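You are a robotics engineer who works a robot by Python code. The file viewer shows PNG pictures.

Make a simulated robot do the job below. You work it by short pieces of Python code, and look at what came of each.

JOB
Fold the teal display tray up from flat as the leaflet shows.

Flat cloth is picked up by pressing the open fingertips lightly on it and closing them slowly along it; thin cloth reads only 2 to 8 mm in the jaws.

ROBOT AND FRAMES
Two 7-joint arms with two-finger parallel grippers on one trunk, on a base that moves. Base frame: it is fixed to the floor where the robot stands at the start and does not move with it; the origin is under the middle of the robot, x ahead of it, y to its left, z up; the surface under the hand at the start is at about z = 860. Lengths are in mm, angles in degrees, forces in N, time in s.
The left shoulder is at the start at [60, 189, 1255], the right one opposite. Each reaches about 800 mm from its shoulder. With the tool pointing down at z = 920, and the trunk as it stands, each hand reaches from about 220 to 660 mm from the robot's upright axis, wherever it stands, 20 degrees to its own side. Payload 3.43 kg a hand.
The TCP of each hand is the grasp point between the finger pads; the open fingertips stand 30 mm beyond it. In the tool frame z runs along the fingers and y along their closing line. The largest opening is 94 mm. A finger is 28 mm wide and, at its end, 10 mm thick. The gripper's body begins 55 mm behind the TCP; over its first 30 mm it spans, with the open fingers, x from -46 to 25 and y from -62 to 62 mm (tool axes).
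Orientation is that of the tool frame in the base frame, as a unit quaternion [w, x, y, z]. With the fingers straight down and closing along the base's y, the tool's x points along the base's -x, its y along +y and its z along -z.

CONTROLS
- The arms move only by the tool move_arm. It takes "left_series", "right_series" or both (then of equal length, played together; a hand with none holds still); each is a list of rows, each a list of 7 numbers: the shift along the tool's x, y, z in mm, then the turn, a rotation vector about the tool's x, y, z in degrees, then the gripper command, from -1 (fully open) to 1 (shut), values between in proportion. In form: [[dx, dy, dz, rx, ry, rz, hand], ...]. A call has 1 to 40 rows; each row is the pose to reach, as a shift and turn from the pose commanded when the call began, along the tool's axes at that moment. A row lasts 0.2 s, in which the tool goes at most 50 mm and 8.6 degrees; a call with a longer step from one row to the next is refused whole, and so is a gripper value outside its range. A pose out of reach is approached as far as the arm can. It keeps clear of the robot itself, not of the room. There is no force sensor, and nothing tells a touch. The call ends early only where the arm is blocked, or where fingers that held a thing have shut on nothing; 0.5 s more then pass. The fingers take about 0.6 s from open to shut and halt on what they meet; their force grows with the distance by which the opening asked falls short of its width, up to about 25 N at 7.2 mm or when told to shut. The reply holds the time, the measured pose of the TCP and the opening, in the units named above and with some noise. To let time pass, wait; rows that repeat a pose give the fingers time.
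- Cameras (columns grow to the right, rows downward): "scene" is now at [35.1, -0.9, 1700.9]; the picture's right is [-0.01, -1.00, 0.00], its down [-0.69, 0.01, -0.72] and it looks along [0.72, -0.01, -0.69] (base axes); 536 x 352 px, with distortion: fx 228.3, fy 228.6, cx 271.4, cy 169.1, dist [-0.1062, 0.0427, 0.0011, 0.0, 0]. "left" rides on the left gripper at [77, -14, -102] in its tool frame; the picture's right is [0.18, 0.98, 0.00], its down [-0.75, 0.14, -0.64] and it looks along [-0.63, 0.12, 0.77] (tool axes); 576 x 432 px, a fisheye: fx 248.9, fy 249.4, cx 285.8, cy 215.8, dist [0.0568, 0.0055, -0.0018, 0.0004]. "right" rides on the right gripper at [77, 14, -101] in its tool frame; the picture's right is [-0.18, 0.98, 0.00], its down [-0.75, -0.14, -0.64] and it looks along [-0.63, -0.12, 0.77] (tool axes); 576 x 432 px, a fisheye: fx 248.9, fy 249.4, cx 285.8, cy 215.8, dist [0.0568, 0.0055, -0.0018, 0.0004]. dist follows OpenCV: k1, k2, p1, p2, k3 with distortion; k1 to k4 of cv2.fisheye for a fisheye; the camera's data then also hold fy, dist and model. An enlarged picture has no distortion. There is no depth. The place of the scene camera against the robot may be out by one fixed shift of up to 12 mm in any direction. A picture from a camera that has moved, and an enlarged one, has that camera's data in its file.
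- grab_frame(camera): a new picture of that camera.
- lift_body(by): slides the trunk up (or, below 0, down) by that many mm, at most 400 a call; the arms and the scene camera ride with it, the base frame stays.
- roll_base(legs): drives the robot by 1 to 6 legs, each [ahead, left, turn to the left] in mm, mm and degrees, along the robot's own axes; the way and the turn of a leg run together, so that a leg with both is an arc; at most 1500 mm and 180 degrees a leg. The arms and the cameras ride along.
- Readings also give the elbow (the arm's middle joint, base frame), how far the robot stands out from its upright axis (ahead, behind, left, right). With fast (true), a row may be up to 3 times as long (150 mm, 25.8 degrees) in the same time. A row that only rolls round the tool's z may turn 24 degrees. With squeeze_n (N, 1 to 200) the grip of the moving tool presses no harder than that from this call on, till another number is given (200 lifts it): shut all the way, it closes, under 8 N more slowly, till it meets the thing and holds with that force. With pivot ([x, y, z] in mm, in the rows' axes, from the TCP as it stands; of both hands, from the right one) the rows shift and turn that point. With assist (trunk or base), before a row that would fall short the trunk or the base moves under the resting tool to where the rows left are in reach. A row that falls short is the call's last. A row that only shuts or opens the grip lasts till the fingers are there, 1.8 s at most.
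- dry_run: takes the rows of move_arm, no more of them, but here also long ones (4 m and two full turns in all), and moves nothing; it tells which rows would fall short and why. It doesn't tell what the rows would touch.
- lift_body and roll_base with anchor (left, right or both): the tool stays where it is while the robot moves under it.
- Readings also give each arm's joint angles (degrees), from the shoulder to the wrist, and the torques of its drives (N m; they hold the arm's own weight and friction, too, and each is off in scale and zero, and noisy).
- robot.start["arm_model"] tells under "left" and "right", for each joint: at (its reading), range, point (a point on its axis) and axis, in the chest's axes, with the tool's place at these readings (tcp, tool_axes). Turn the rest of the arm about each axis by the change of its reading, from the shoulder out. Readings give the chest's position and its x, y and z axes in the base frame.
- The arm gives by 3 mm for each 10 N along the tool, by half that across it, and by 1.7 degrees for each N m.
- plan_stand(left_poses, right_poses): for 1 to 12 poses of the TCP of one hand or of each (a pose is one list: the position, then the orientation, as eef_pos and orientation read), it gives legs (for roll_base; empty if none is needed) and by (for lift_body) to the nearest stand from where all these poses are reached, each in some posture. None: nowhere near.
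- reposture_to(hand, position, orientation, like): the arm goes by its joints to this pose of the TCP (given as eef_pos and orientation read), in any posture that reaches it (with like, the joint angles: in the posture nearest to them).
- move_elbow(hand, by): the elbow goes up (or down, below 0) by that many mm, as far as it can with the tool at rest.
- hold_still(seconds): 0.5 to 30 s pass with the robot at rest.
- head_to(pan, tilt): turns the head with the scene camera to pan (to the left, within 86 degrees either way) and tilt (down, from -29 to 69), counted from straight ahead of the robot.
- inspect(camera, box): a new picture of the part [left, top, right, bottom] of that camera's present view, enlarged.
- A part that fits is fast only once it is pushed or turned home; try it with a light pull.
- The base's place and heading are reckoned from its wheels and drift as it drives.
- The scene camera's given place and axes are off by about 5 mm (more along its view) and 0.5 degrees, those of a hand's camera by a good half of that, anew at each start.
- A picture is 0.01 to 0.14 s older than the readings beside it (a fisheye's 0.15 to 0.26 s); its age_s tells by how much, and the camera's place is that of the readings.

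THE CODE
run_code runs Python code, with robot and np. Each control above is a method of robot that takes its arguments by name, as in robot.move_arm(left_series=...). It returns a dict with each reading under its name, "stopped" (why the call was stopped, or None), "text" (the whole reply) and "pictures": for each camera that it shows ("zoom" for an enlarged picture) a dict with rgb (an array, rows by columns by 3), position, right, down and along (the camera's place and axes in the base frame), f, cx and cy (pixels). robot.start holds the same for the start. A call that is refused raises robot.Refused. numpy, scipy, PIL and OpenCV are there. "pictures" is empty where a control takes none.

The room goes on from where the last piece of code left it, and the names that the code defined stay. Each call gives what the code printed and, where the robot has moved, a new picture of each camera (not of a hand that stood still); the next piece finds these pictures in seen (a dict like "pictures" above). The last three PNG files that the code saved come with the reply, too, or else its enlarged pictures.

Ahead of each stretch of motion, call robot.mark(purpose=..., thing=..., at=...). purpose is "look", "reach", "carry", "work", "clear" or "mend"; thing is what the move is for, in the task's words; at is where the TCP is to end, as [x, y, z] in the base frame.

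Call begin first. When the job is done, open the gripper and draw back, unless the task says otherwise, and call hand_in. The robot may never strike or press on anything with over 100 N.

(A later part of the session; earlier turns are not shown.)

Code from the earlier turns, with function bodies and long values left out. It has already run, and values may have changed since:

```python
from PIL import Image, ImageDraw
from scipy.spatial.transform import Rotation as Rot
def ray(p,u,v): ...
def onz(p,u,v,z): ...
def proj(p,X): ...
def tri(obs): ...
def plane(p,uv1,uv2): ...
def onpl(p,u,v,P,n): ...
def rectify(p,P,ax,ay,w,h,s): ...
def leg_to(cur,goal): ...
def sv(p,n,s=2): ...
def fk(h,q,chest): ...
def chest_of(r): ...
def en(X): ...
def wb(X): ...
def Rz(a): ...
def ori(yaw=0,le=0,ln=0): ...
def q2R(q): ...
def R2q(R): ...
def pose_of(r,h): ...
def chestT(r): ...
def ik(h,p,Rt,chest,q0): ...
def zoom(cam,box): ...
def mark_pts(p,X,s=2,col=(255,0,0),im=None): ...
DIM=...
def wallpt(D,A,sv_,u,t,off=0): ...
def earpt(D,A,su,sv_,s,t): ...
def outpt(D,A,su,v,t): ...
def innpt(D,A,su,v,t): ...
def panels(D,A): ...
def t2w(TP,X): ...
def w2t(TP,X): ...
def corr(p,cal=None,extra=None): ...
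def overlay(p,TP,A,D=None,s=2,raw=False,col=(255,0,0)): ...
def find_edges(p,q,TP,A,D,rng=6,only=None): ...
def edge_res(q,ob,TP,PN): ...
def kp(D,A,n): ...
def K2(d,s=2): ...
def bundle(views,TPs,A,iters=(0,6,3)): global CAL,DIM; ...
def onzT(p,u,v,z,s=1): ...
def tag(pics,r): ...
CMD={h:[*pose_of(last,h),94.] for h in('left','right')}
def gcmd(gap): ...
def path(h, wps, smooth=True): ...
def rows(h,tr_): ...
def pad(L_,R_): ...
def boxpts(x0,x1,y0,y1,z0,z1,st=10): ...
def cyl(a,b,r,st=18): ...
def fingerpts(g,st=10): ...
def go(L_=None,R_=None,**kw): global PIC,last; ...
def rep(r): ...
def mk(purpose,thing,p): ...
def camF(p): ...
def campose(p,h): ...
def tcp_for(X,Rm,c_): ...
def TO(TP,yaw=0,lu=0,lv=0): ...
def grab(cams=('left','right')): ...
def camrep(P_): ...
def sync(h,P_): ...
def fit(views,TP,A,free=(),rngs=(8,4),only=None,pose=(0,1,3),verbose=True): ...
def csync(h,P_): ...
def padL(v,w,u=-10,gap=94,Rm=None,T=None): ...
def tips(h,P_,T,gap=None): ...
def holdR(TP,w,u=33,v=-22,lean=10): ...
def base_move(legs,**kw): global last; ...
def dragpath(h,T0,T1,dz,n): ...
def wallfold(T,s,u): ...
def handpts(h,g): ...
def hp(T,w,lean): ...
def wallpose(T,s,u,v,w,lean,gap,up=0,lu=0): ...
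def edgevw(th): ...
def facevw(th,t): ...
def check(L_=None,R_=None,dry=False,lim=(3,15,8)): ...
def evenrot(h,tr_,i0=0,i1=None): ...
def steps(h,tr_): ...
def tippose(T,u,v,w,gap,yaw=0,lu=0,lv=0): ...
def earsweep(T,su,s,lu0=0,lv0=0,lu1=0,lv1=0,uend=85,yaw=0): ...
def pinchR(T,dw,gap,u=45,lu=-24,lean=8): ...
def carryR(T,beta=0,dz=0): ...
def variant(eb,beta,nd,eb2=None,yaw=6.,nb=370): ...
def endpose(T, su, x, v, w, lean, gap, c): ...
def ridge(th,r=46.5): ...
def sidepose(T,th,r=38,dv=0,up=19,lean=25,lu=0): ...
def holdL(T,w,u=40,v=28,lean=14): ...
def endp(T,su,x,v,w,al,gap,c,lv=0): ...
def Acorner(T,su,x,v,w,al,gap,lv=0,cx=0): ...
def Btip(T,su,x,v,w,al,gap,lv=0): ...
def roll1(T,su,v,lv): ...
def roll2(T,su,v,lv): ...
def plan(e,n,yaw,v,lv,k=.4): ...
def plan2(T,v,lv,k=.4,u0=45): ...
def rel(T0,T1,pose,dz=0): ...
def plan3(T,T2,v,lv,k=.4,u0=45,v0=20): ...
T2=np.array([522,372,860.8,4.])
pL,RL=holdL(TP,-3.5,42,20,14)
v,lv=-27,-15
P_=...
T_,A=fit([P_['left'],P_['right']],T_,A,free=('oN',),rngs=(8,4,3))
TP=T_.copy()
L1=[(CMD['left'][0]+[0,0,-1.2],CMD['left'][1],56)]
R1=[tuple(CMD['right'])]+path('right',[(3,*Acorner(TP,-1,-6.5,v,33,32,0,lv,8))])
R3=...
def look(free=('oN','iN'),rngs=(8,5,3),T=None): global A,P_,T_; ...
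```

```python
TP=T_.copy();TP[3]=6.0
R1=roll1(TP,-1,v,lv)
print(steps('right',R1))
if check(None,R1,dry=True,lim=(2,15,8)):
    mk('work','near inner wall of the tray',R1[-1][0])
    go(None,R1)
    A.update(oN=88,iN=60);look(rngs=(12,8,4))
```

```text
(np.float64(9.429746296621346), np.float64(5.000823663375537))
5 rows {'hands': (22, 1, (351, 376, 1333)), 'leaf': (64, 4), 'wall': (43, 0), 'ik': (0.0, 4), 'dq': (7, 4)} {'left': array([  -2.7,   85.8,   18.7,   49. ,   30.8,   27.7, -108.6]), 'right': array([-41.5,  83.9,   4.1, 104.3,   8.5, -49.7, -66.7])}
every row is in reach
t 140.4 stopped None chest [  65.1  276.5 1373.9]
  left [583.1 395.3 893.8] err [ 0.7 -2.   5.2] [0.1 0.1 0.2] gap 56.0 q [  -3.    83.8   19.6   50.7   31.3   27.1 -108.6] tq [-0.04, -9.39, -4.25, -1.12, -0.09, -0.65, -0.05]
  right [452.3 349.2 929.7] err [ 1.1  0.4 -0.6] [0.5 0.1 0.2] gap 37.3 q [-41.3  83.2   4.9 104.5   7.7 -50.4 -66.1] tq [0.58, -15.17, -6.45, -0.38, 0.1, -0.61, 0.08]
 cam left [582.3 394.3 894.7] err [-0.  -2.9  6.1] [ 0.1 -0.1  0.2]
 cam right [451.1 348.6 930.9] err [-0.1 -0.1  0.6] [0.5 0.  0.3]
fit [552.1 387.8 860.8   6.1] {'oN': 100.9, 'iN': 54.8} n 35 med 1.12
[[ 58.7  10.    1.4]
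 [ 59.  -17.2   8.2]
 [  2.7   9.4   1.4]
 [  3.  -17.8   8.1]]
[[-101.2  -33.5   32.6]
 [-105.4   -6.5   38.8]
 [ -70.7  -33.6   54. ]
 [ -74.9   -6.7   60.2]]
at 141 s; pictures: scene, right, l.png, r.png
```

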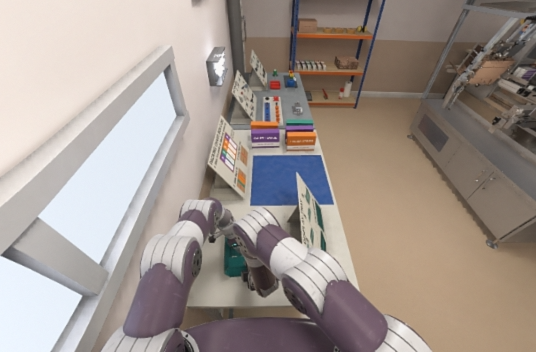

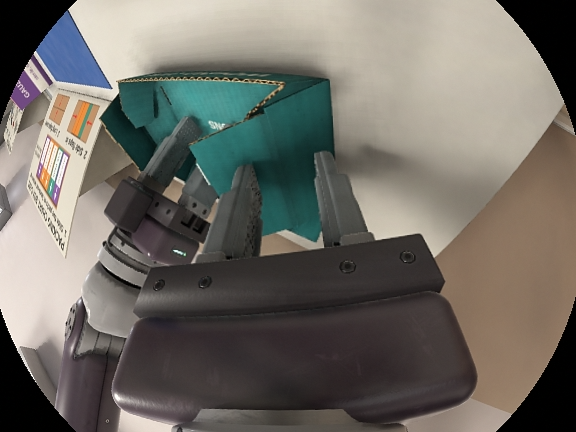

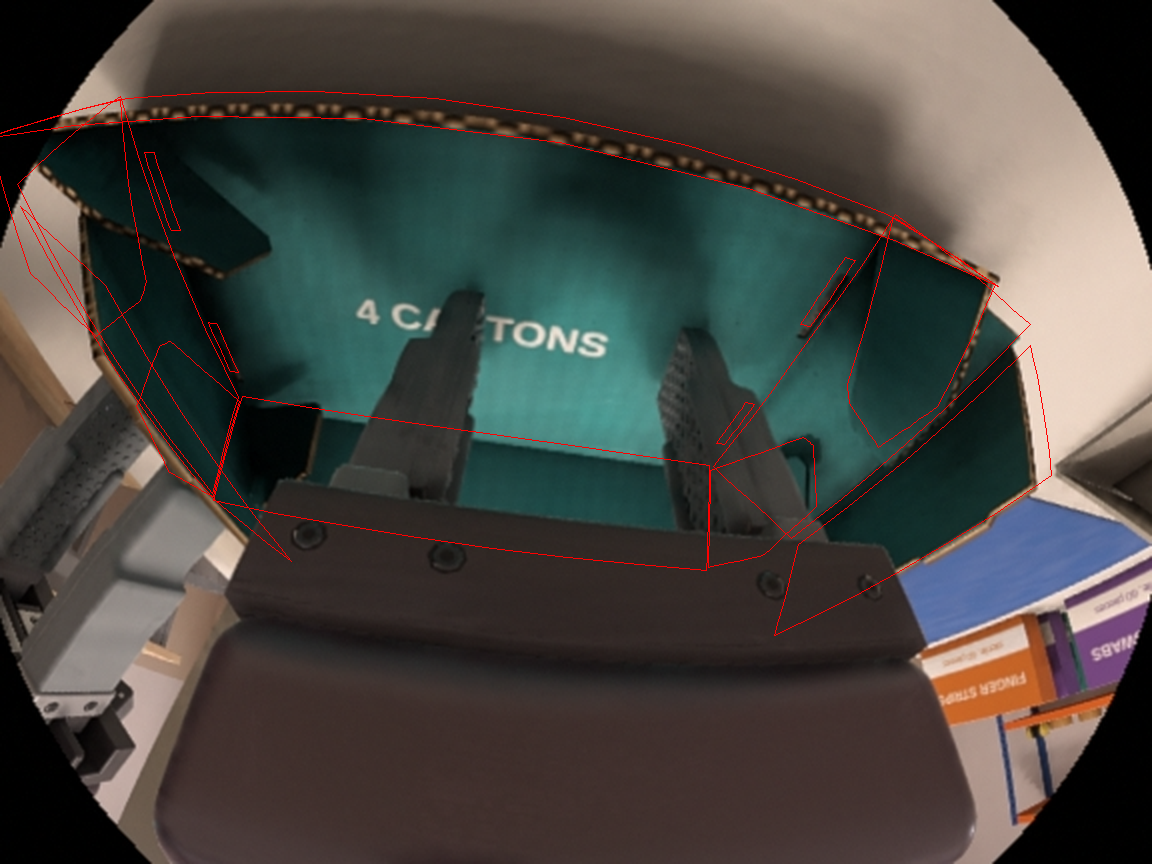

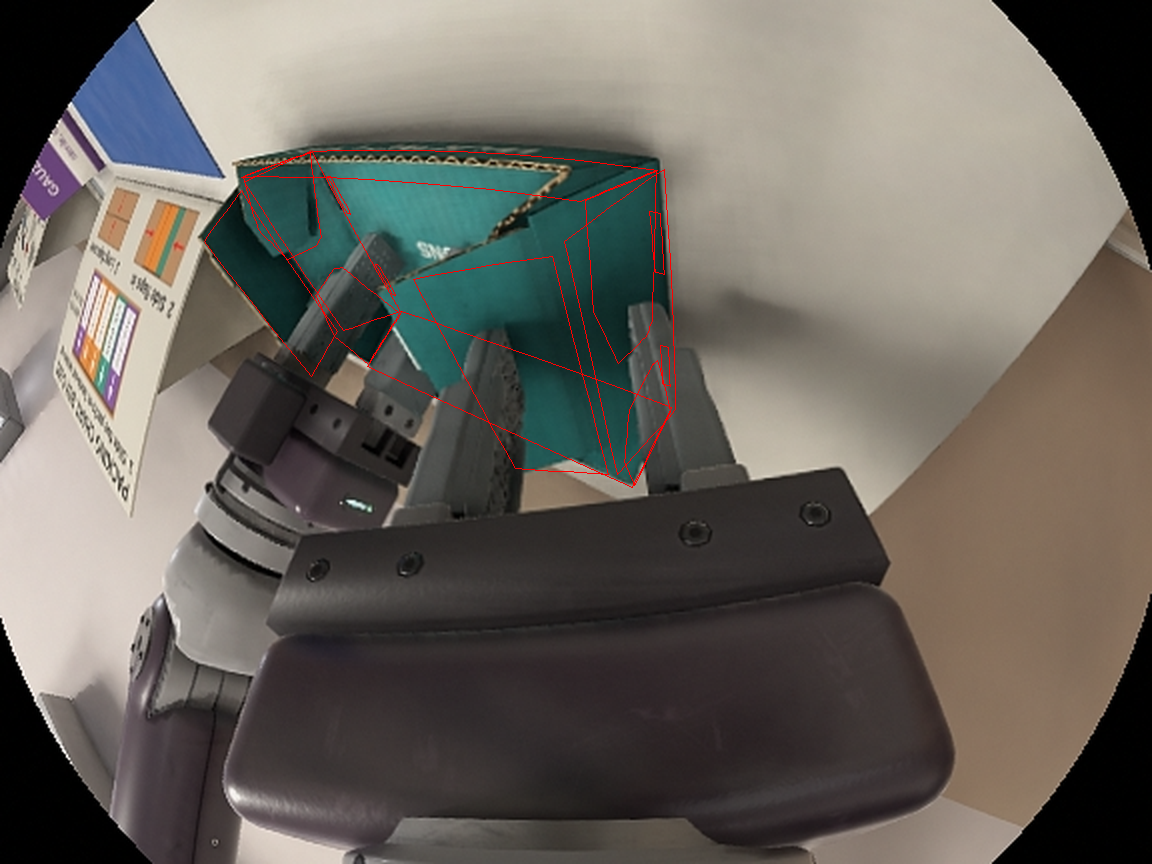

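```python
P_['right']['kp']=K2({'flapNR':(383,288),'wallNR':(570,168)},2)
P_['left']['kp']=K2({'flapNL':(95,352)},2)
A.update(oN=118,iN=35,eNL=130,eNR=135)
T_,A=fit([P_['left'],P_['right']],TP,A,free=('oN','iN','wL','wR'),rngs=(0,))
T_,A=fit([P_['left'],P_['right']],TP,A,free=('oN','iN','wL','wR','eNL','eNR'),rngs=(8,5,3))
overlay(P_['left'],T_,A).save('l.png');overlay(P_['right'],T_,A).save('r.png')
z=zoom('right',[170,60,370,260]);sv(z,'z',1.6)
```

```text
fit [555.4 383.3 860.8   5.6] {'oN': 109.4, 'iN': 28.8, 'wL': 75.7, 'wR': 67.4} n 13 med 0.01
fit [553.1 383.7 860.8   6.5] {'oN': 115.0, 'iN': 20.4, 'wL': 70.9, 'wR': 67.5, 'eNL': 130.0, 'eNR': 140.9} n 47 med 0.57
at 143 s; pictures: l.png, r.png, z.png
```

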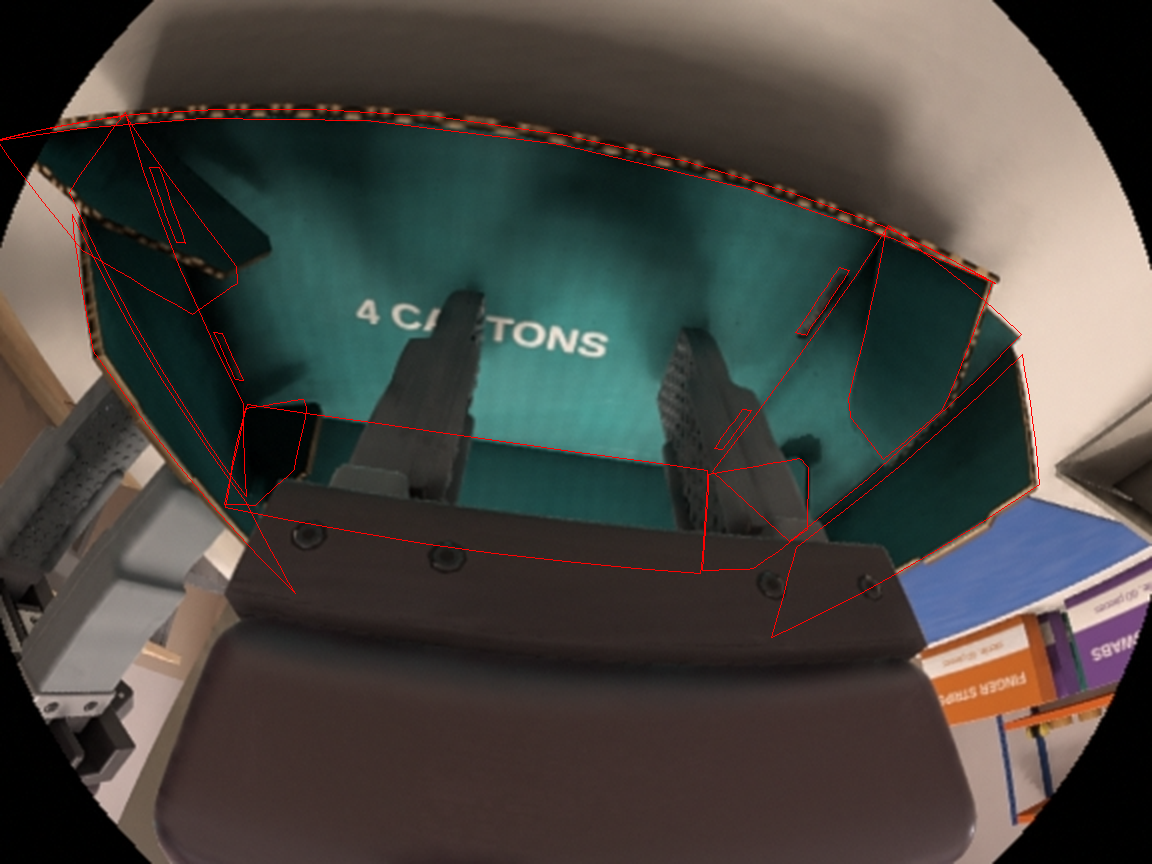

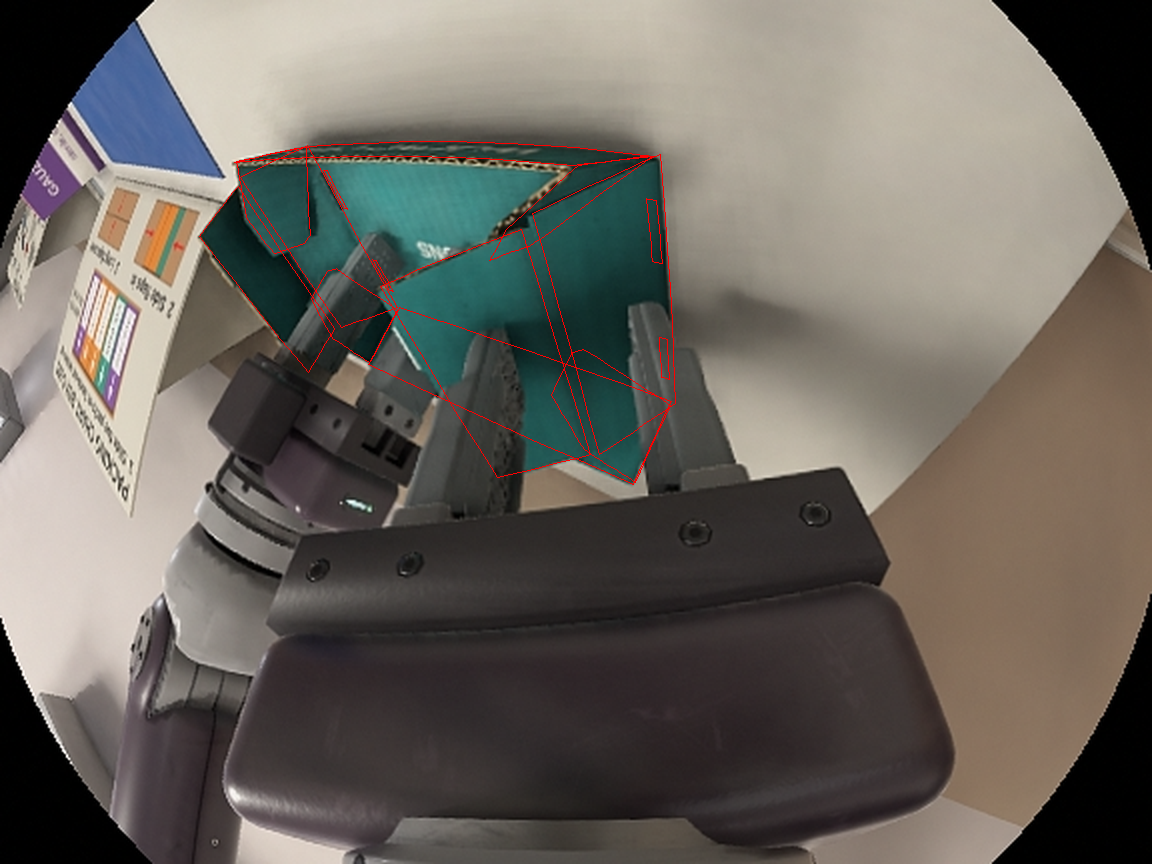

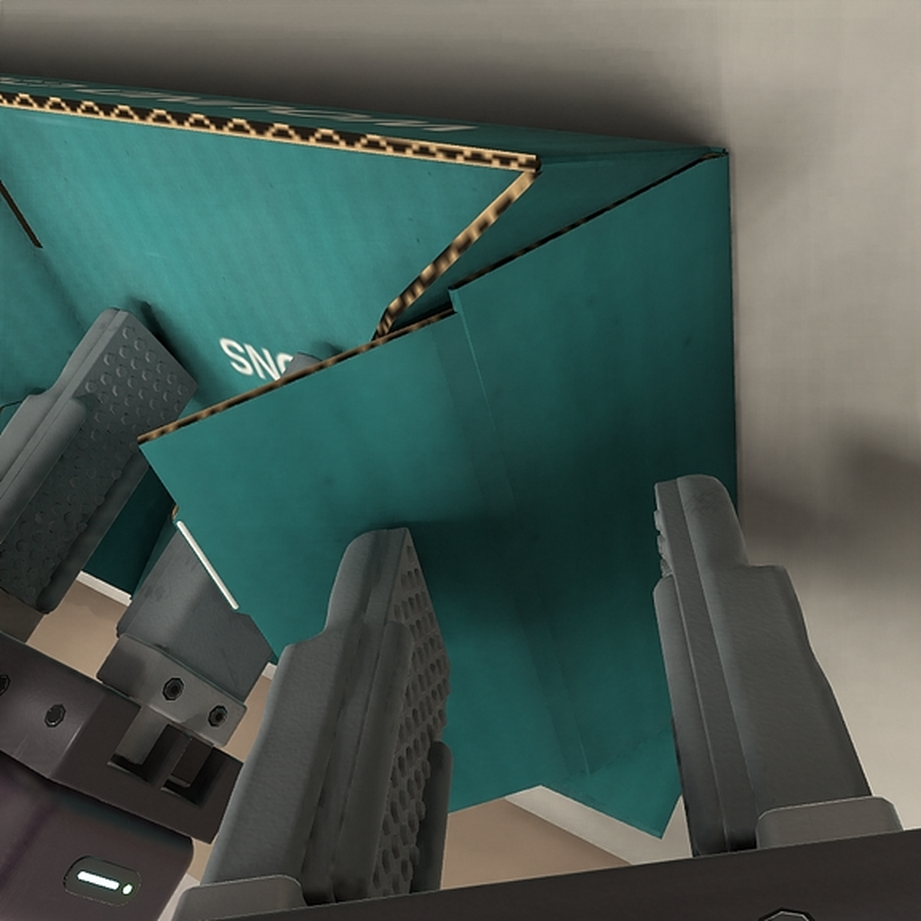

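```python
def Atip(T,su,x,v,w,al,xb=-2,lv=0):
    g=(x-xb)/np.cos(np.radians(al));return endp(T,su,x,v,w,al,g,[10 if lv else 0,-g/2,30],lv)
R1=[Atip(TP,-1,x,v,w,al,-2,lv) for x,w,al in[(35,60,35),(42,65.5,35),(46,68.5,35),(46.5,68.5,35),(52,60,31),(55,50,27),(54,41,23)]]
R2=[Atip(TP,-1,x,v,w,al,-2,lv) for x,w,al in[(48,31,19),(36,22,15),(22,17,11)]]
print(steps('right',R1+R2),[round(r[2]) for r in R1+R2])
if check(None,R1+R2,dry=True,lim=(2,15,8)):
    mk('work','near inner wall of the tray',R1[-1][0])
    go(None,R1)
    P_=grab();A.update(oN=108,iN=77)
    overlay(P_['left'],TP,A).save('l.png');overlay(P_['right'],TP,A).save('r.png')
```

```text
(np.float64(8.00115173743889), np.float64(4.000000000000002)) [45, 54, 59, 59, 63, 64, 61, 53, 39, 24]
10 rows {'hands': (14, 5, (510, 369, 945)), 'leaf': (55, 8), 'wall': (44, 0), 'ik': (0.0, 9), 'dq': (12, 9)} {'left': array([  -2.7,   85.3,   19. ,   49.5,   31.1,   27.5, -109. ]), 'right': array([-33.8,  86.6,  -3.9,  94.9, -30.1, -16.5, -33.1])}
every row is in reach
t 147.5 stopped None chest [  65.4  276.8 1373.9]
  left [583.3 395.3 893.8] err [ 1.  -2.   5.2] [ 0.1 -0.   0.2] gap 55.9 q [  -3.1   83.7   19.6   50.7   31.5   27.  -108.8] tq [0.21, -8.51, -4.27, -1.1, -0.13, -0.41, -0.08]
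  right [469.  352.2 918.4] err [-0.7  1.4 -0.6] [ 0.3 -0.2  0.4] gap 60.7 q [-36.3  83.5   1.1  98.7  -3.8 -30.9 -59. ] tq [0.12, -13.92, -5.48, 0.07, 0.07, -0.03, 0.06]
at 148 s; pictures: scene, right, l.png, r.png
```

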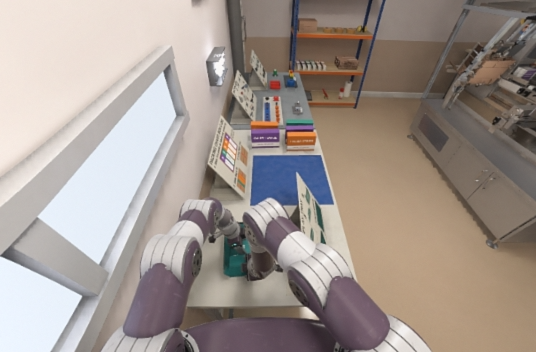

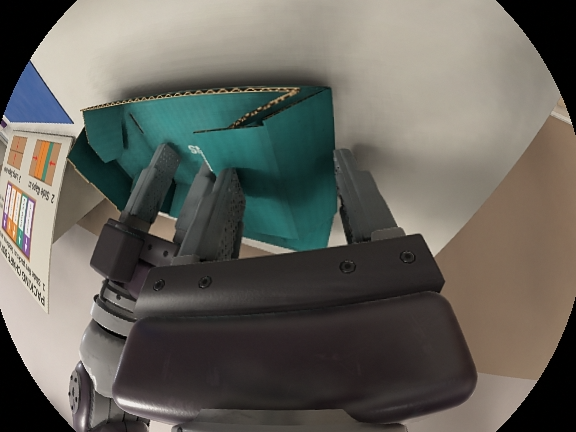

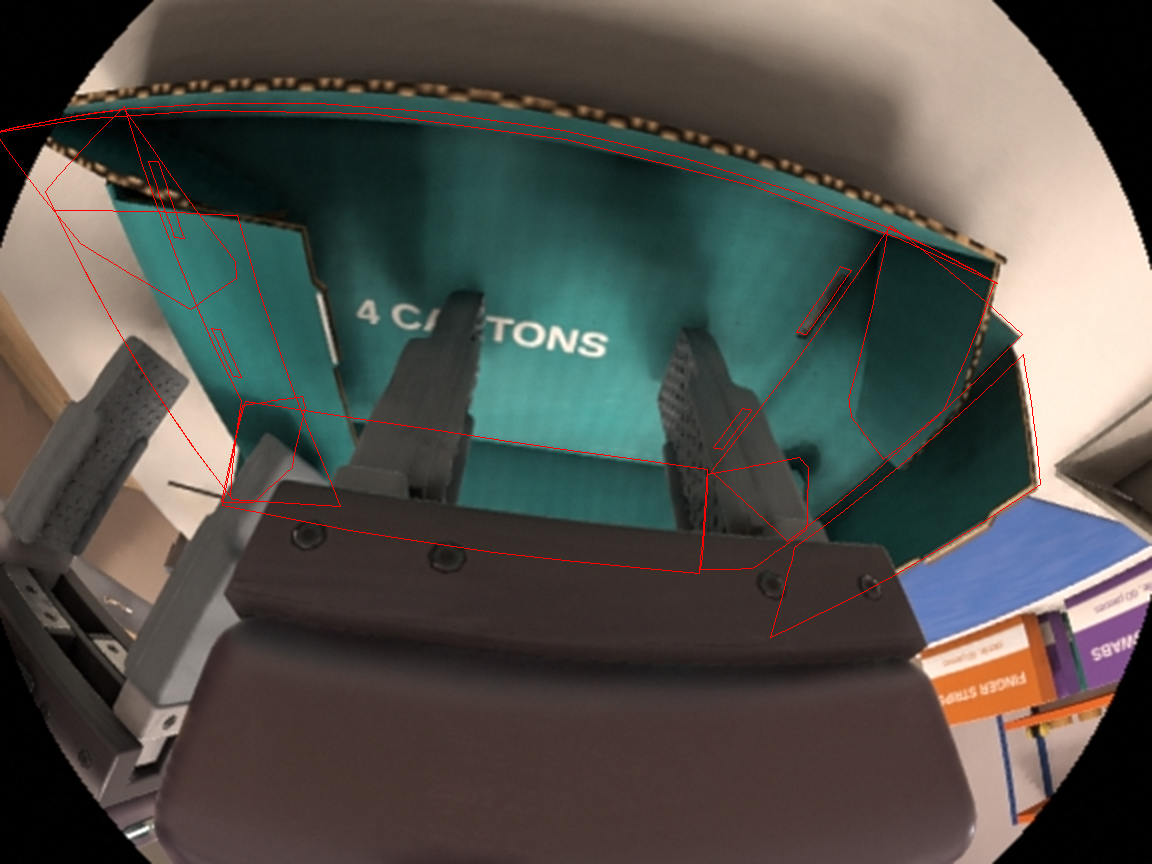

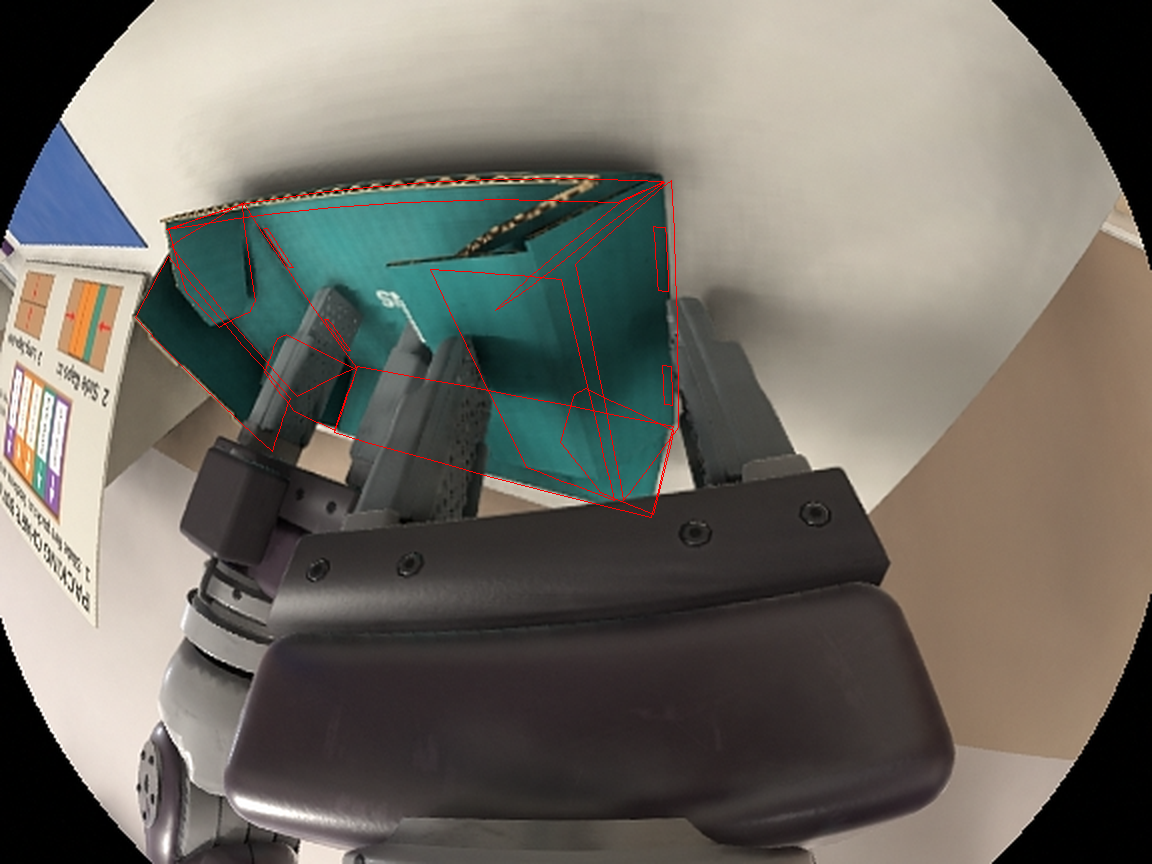

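```python
P_=grab()
P_['right']['kp']=K2({'flapNR':(388,265),'wallNR':(600,180),'outNR':(527,240),'wallFR':(163,219)},2)
P_['left']['kp']=K2({'flapNL':(305,230),'outNL':(108,183),'wallFL':(1003,260)},2)
A.update(oN=122,iN=60,eNL=140,eNR=140,wL=62,wR=62)
T_,A=fit([P_['left'],P_['right']],TP,A,free=('oN','iN','wL','wR'),rngs=(0,))
T_,A=fit([P_['left'],P_['right']],T_,A,free=('oN','iN','wL','wR','eNL','eNR'),rngs=(8,5,3))
overlay(P_['left'],T_,A).save('l.png');overlay(P_['right'],T_,A).save('r.png')
z=zoom('right',[170,60,370,260]);z2=zoom('left',[10,20,210,220]);sv(np.hstack([z['rgb'],z2['rgb']]),'z',1.4)
print(tips('right',P_,T_))
```

```text
fit [555.3 383.6 860.8   6.7] {'oN': 124.9, 'iN': 51.5, 'wL': 63.9, 'wR': 64.0} n 21 med 0.55
fit [553.4 382.9 860.8   6.5] {'oN': 126.7, 'iN': 48.4, 'wL': 64.6, 'wR': 65.0, 'eNL': 139.7, 'eNR': 140.0} n 70 med 0.47
[[-101.2  -28.5   16.7]
 [-104.    -1.5   23.4]
 [ -45.4  -28.8   40.6]
 [ -48.1   -1.8   47.3]]
at 148 s; pictures: l.png, r.png, z.png
```

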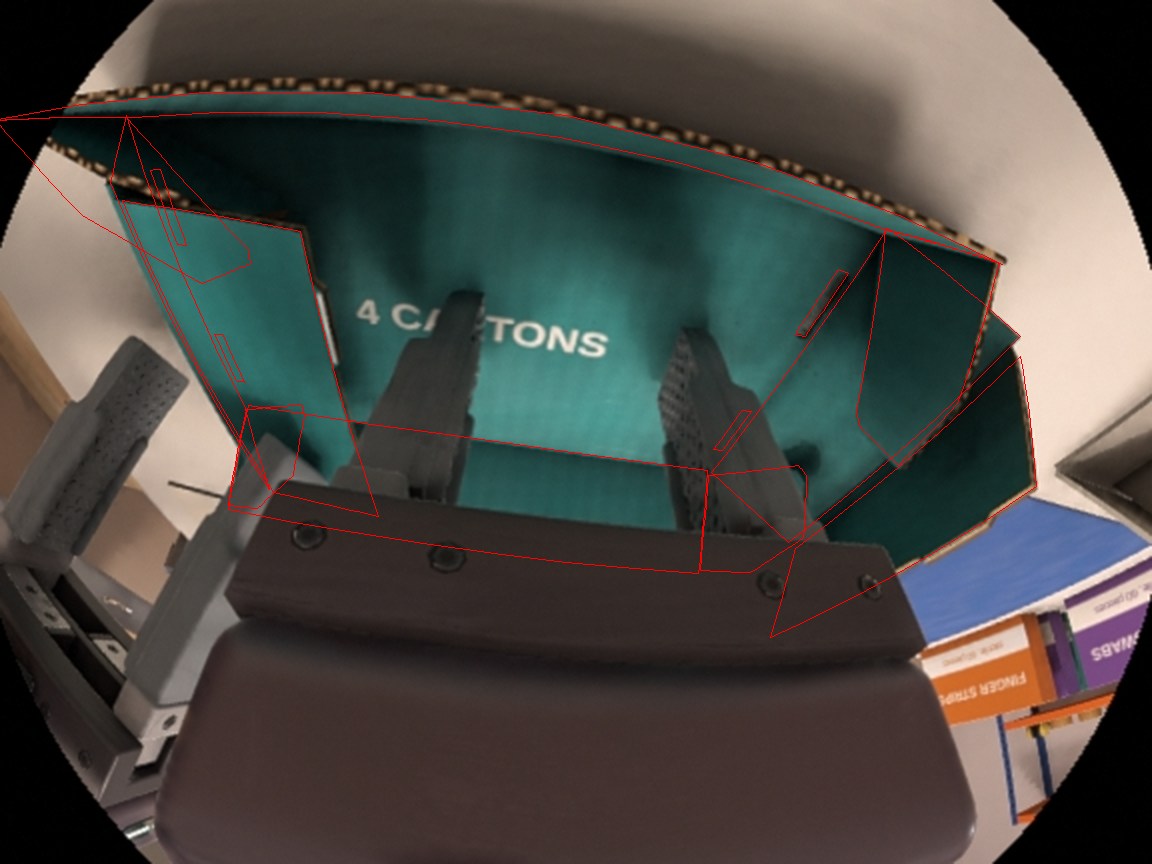

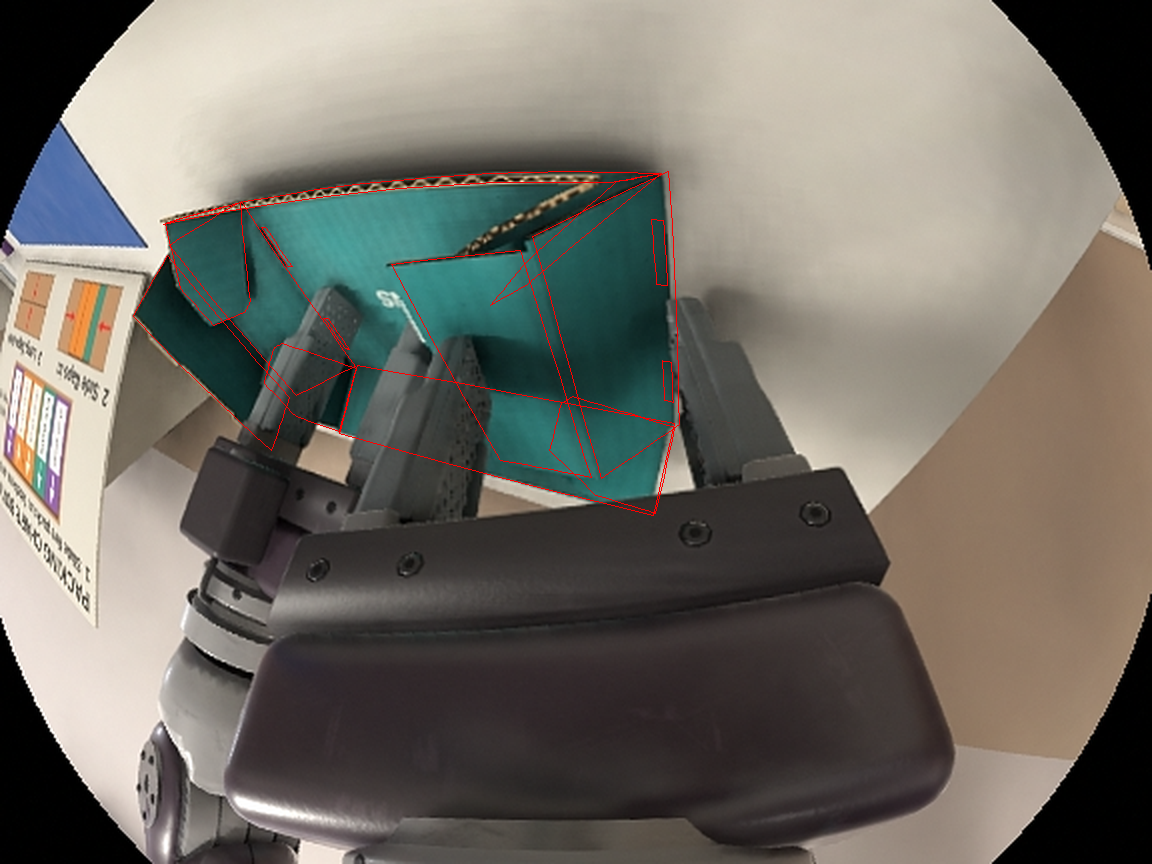

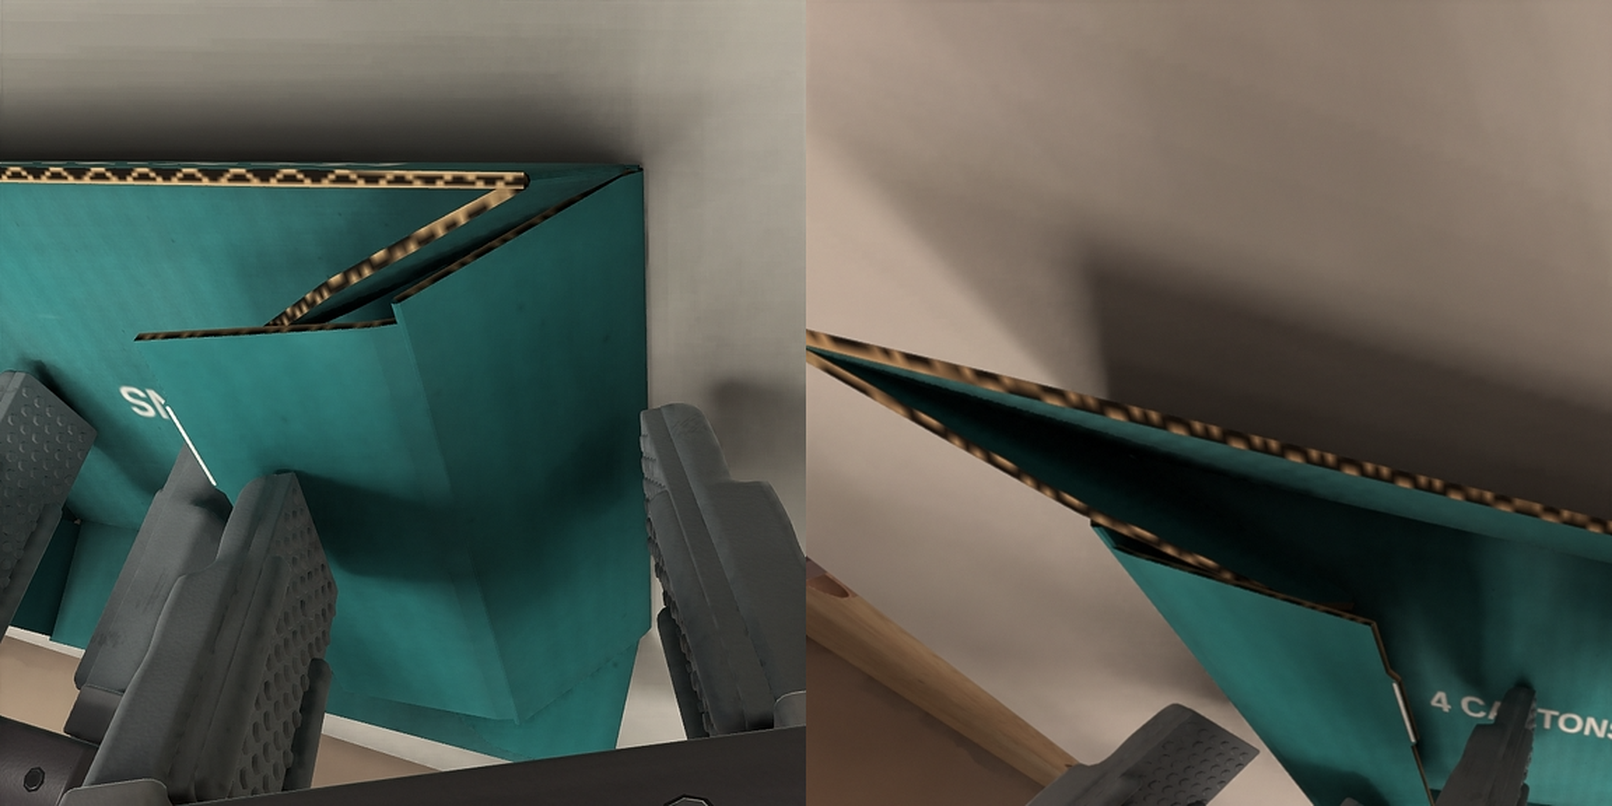

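```python
TP=np.array([553.3,383.6,860.8,6.3])
def pinchL(T,dw,gap,u=-12,lu=14,lean=0,dv=0):
    # lean>0: the wall's top leans outward (to the left)
    Rm=Rz(T[3])@Rot.from_euler('x',-lean,degrees=True).as_matrix()@ori(0,lu,0)
    return tcp_for(t2w(T,[u,61.2+dv+dw*np.sin(np.radians(lean)),dw]),Rm,[-12 if lu>0 else 0,0,30]),Rm,float(gap)
Rrel=[Atip(TP,-1,52,v,54,28,-4,lv),Atip(TP,-1,43,v,68,32,-8,lv),Atip(TP,-1,24,v,73,33,-18,lv),Atip(TP,-1,0,v,71,33,-32,lv),Atip(TP,-1,-18,v,68,32,-42,lv),Atip(TP,-1,-25,v,66,32,-46,lv)]
pU,RU,_=pinchL(TP,52,38,-12,14,6,6)
p0=CMD['left'][0]
L1=[tuple(CMD['left'])]*5+evenrot('left',path('left',[(3,p0+[-3,2,32],None,50),(4,(p0+pU)/2*[1,1,0]+[0,0,pU[2]],None,42),(5,pU,RU,38)]),1)
L2=[pinchL(TP,w,g,-12,14,le,dv) for w,g,le,dv in[(35,38,6,6),(15,38,6,6),(3,30,4,5),(2,14,0,2),(1,0,-3,0)]]
R2=[Atip(TP,-1,x,v,w,al,xb,lv) for x,w,al,xb in[(-6,72,33,-28),(12,74,35,-14),(27,66,35,-6),(37,54,30,-2),(38,42,24,-2),(34,30,18,-2),(24,20,11,-2),(12,17,4,-2),(5,17,0,-1)]]
print(steps('left',L1+L2),steps('right',Rrel+R2))
n=len(L1+L2)
check(L1+L2,Rrel+[Rrel[-1]]*(n-len(Rrel))+R2,dry=True,lim=(2,15,8))
```

```text
(np.float64(20.10896516117224), np.float64(8.350767363595747)) (np.float64(19.040879803428528), np.float64(7.000000000000004))
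31 rows {'hands': (2, 30, (463, 389, 1034)), 'leaf': (54, 28), 'wall': (34, 16), 'ik': (0.0, 30), 'dq': (41, 29)} {'left': array([-4. , 88.3, 10.1, 56. , -0.8, 39.9, 11. ]), 'right': array([-31.1,  90.3, -11. ,  91.8, -99.9, -13.8,  36.1])}
every row is in reach
at 148 s; pictures: scene
```

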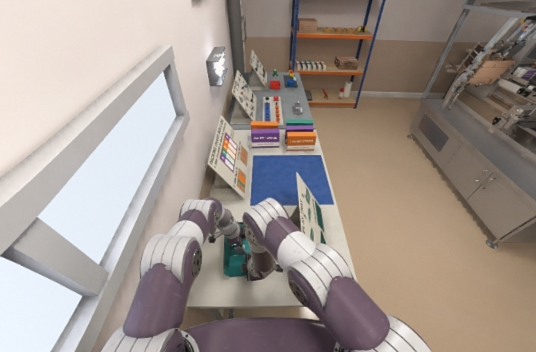

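```python
uL,luL=8,9
pU,RU,_=pinchL(TP,52,38,uL,luL,6,6)
L1=[tuple(CMD['left'])]*5+evenrot('left',path('left',[(3,p0+[-3,2,32],None,50),(4,(p0+pU)/2*[1,1,0]+[0,0,pU[2]],None,42),(5,pU,RU,38)]),1)
print(steps('left',L1))
if check(L1,Rrel,dry=True,lim=(2,15,8)):
    mk('mend','left long wall of the tray',L1[-1][0])
    go(L1,Rrel)
    A.update(oN=72,iN=28,eNL=90,eNR=90,wL=71,wR=71);look(free=('oN','iN','wL','wR','eNL','eNR'),rngs=(10,6,3))
```

```text
(np.float64(12.249220351394293), np.float64(8.274486813039502))
17 rows {'hands': (16, 0, (509, 359, 947)), 'leaf': (58, 0), 'wall': (34, 16), 'ik': (0.0, 16), 'dq': (11, 7)} {'left': array([ 2. , 76.1, 13. , 67.5, 12.2, 32.6, -7.2]), 'right': array([-46.1,  78.2,   8.1, 112.3,   9.4, -53.3, -62.2])}
every row is in reach
t 151.5 stopped None chest [  67.2  277.8 1373.7]
  left [543.6 458.6 942.3] err [-2.2 -0.6 -1.8] [-0.  -0.1  0.2] gap 38.0 q [ 1.8 75.3 14.  68.2 12.8 31.6 -7.5] tq [-0.11, -14.17, -7.81, -2.26, 0.05, 0.27, -0.03]
  right [405.4 343.6 945. ] err [ 0.8  1.7 -2. ] [ 0.1 -0.2  0.1] gap 24.3 q [-46.5  78.1   9.3 111.6   9.7 -54.1 -62.1] tq [-0.05, -13.77, -5.49, 0.12, 0.08, -0.6, 0.03]
 cam left [545.3 457.3 943.9] err [-0.5 -1.9 -0.2] [-0.   0.1  0.1]
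 cam right [405.5 342.4 944.1] err [ 0.9  0.4 -2.9] [ 0.1 -0.3 -0. ]
fit [556.4 384.1 860.8   6.4] {'oN': 71.7, 'iN': 9.1, 'wL': 64.3, 'wR': 65.2, 'eNL': 90.6, 'eNR': 90.0} n 101 med 0.51
[[-21.4  90.   53.9]
 [  6.2  89.6  49.5]
 [-21.4  52.2  57.9]
 [  6.3  51.8  53.5]]
[[-147.4  -30.4   49.2]
 [-151.3   -3.3   55.4]
 [-126.9  -30.4   62.2]
 [-130.7   -3.4   68.4]]
at 151 s; pictures: scene, right, left, l.png, r.png
```

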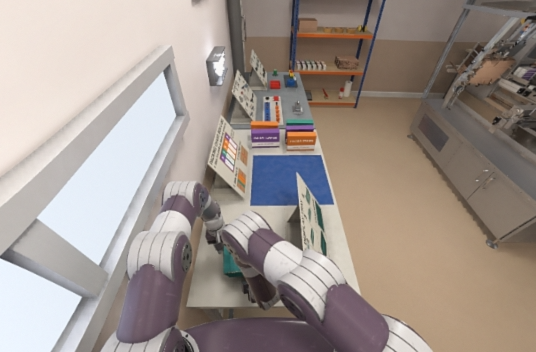

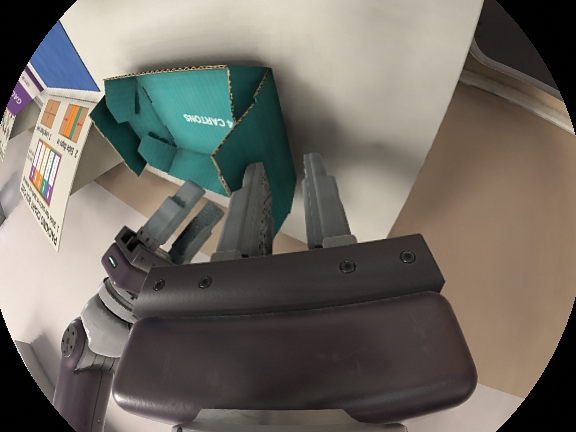

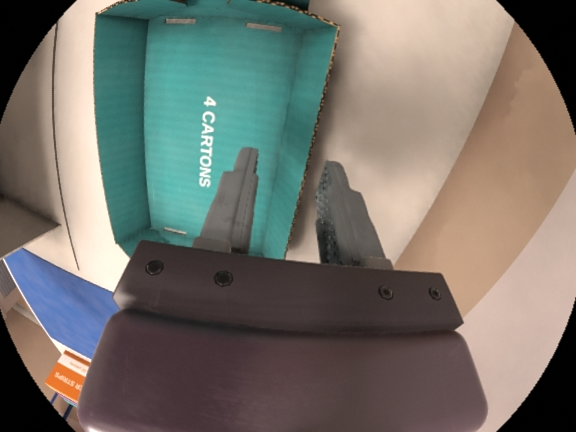

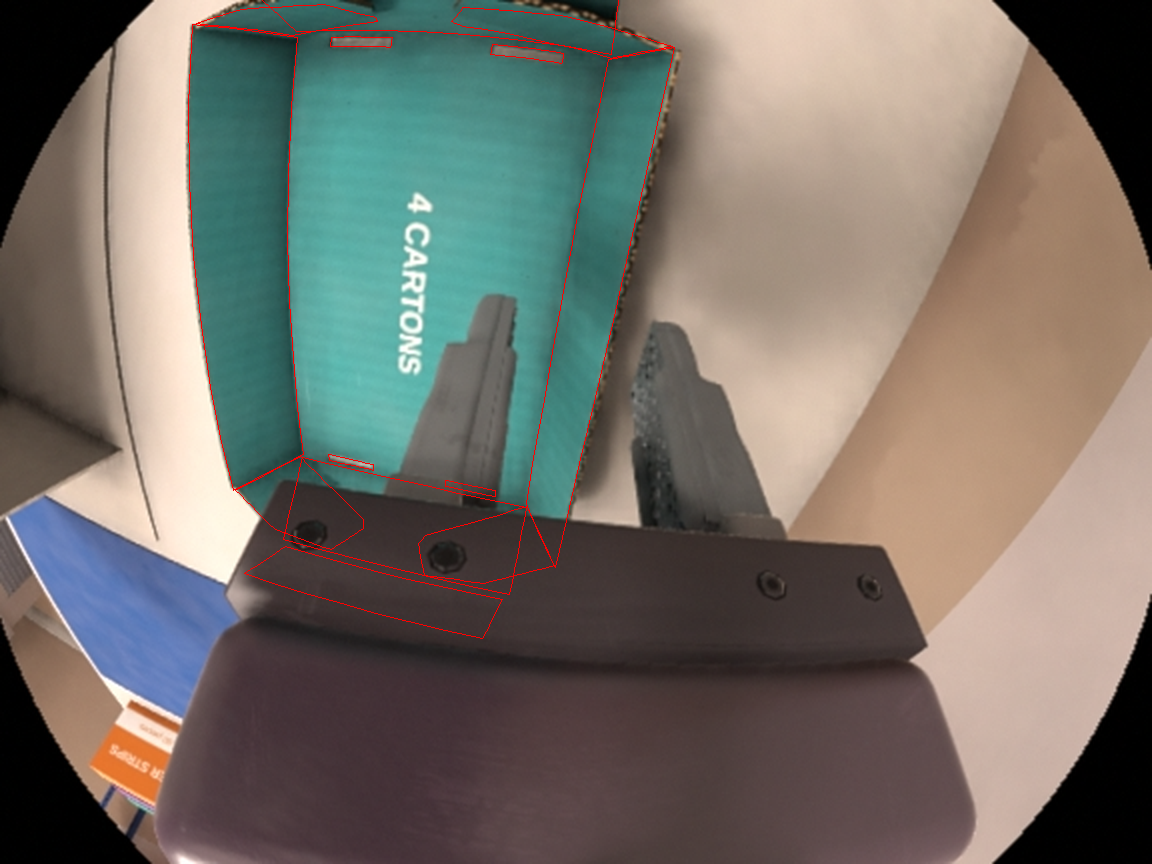

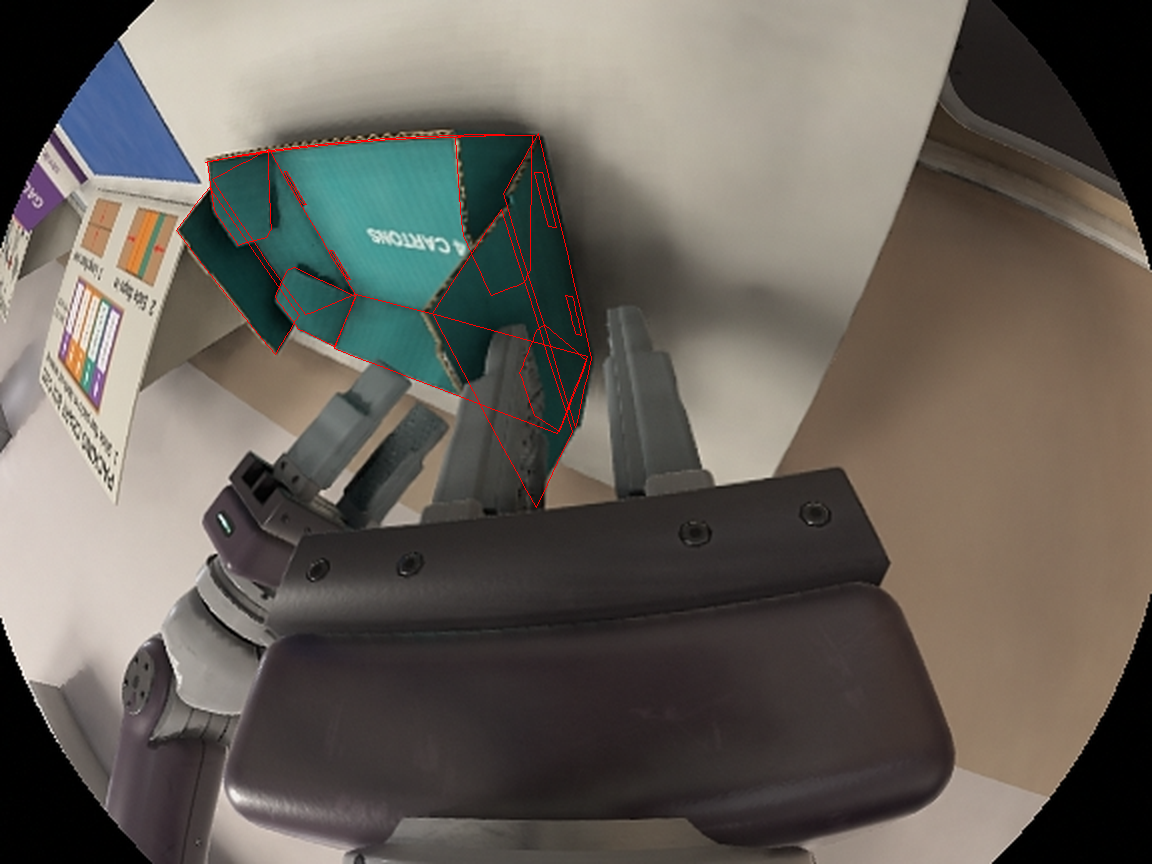

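```python
T_,A=fit([P_['left'],P_['right']],T_,A,free=('oF','iF','eFL','eFR','wL','wR'),rngs=(5,3));TP=T_.copy()
for n_ in['earcFL','earcFR','earbFL','earbFR','flapFL','outFL']: print(n_,kp(DIM,A,n_))
def earL(T,x,w,gap,lu=-4,dv=0): return tippose(T,100.2-x,dv,w,float(gap),0,lu,0)
p1,R1_,_=earL(TP,8,56,94)
p0=CMD['left'][0]
L1=path('left',[(3,p0+(p1-p0)*[.5,.7,0]+[0,0,8],None,80),(3,p1,R1_,94)]);L1=evenrot('left',L1)
L2=[earL(TP,x,w,g) for x,w,g in[(6,48,94),(7,45,80),(8,42,70),(9,38,64),(9,35,64)]]
v=-27
R2=[Atip(TP,-1,x,v,w,al,xb,lv) for x,w,al,xb in[(-6,72,33,-28),(12,74,35,-14),(27,66,35,-6),(37,54,30,-2),(38,42,24,-2),(34,30,18,-2),(24,20,11,-2),(12,17,4,-2),(5,17,0,-1)]]
print(steps('left',L1))
if check(L1+L2,[tuple(CMD['right'])]*len(L1+L2)+R2,dry=True,lim=(2,15,8)):
    mk('reach','far ears of the tray',L1[-1][0])
    go(L1)
    look(free=('oF','iF','eFL','eFR','wL','wR'),rngs=(8,5,3))
```

```text
fit [556.5 383.8 860.8   6.3] {'oF': 44.1, 'iF': 76.0, 'eFL': 65.5, 'eFR': 84.4, 'wL': 64.0, 'wR': 65.6} n 101 med 0.44
earcFL [111.4  52.9  48.3]
earcFR [101.5 -49.1  49.1]
earbFL [121.7  17.8  27.7]
earbFR [103.9 -12.7  28.5]
flapFL [111.1  55.4  71.7]
outFL [132.   61.6  30.8]
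(np.float64(25.339050091844406), np.float64(2.385301883542489))
20 rows {'hands': (1, 5, (331, 377, 1352)), 'leaf': (54, 17), 'wall': (42, 0), 'ik': (0.0, 19), 'dq': (42, 18)} {'left': array([-8.7, 92.3,  3.2, 45.2, -1.9, 35.4, 16.1]), 'right': array([ -30.9,   90.2,  -10.9,   91.6, -100.8,  -13.8,   36.8])}
every row is in reach
at 151 s; pictures: scene
```

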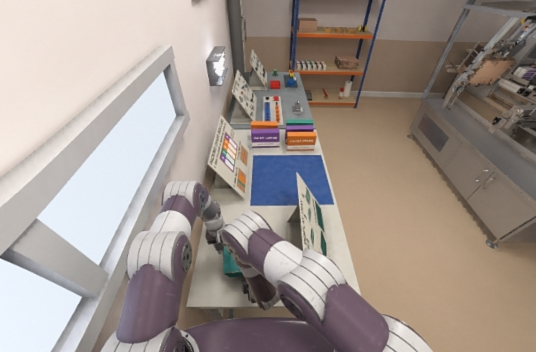

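```python
z=zoom('right',[80,65,200,185]);im=overlay(z,TP,A,s=1.5);sv(np.hstack([np.array(im),np.array(Image.fromarray(z['rgb']).resize(im.size))]),'z',1)
```

```text
at 151 s; pictures: z.png
```

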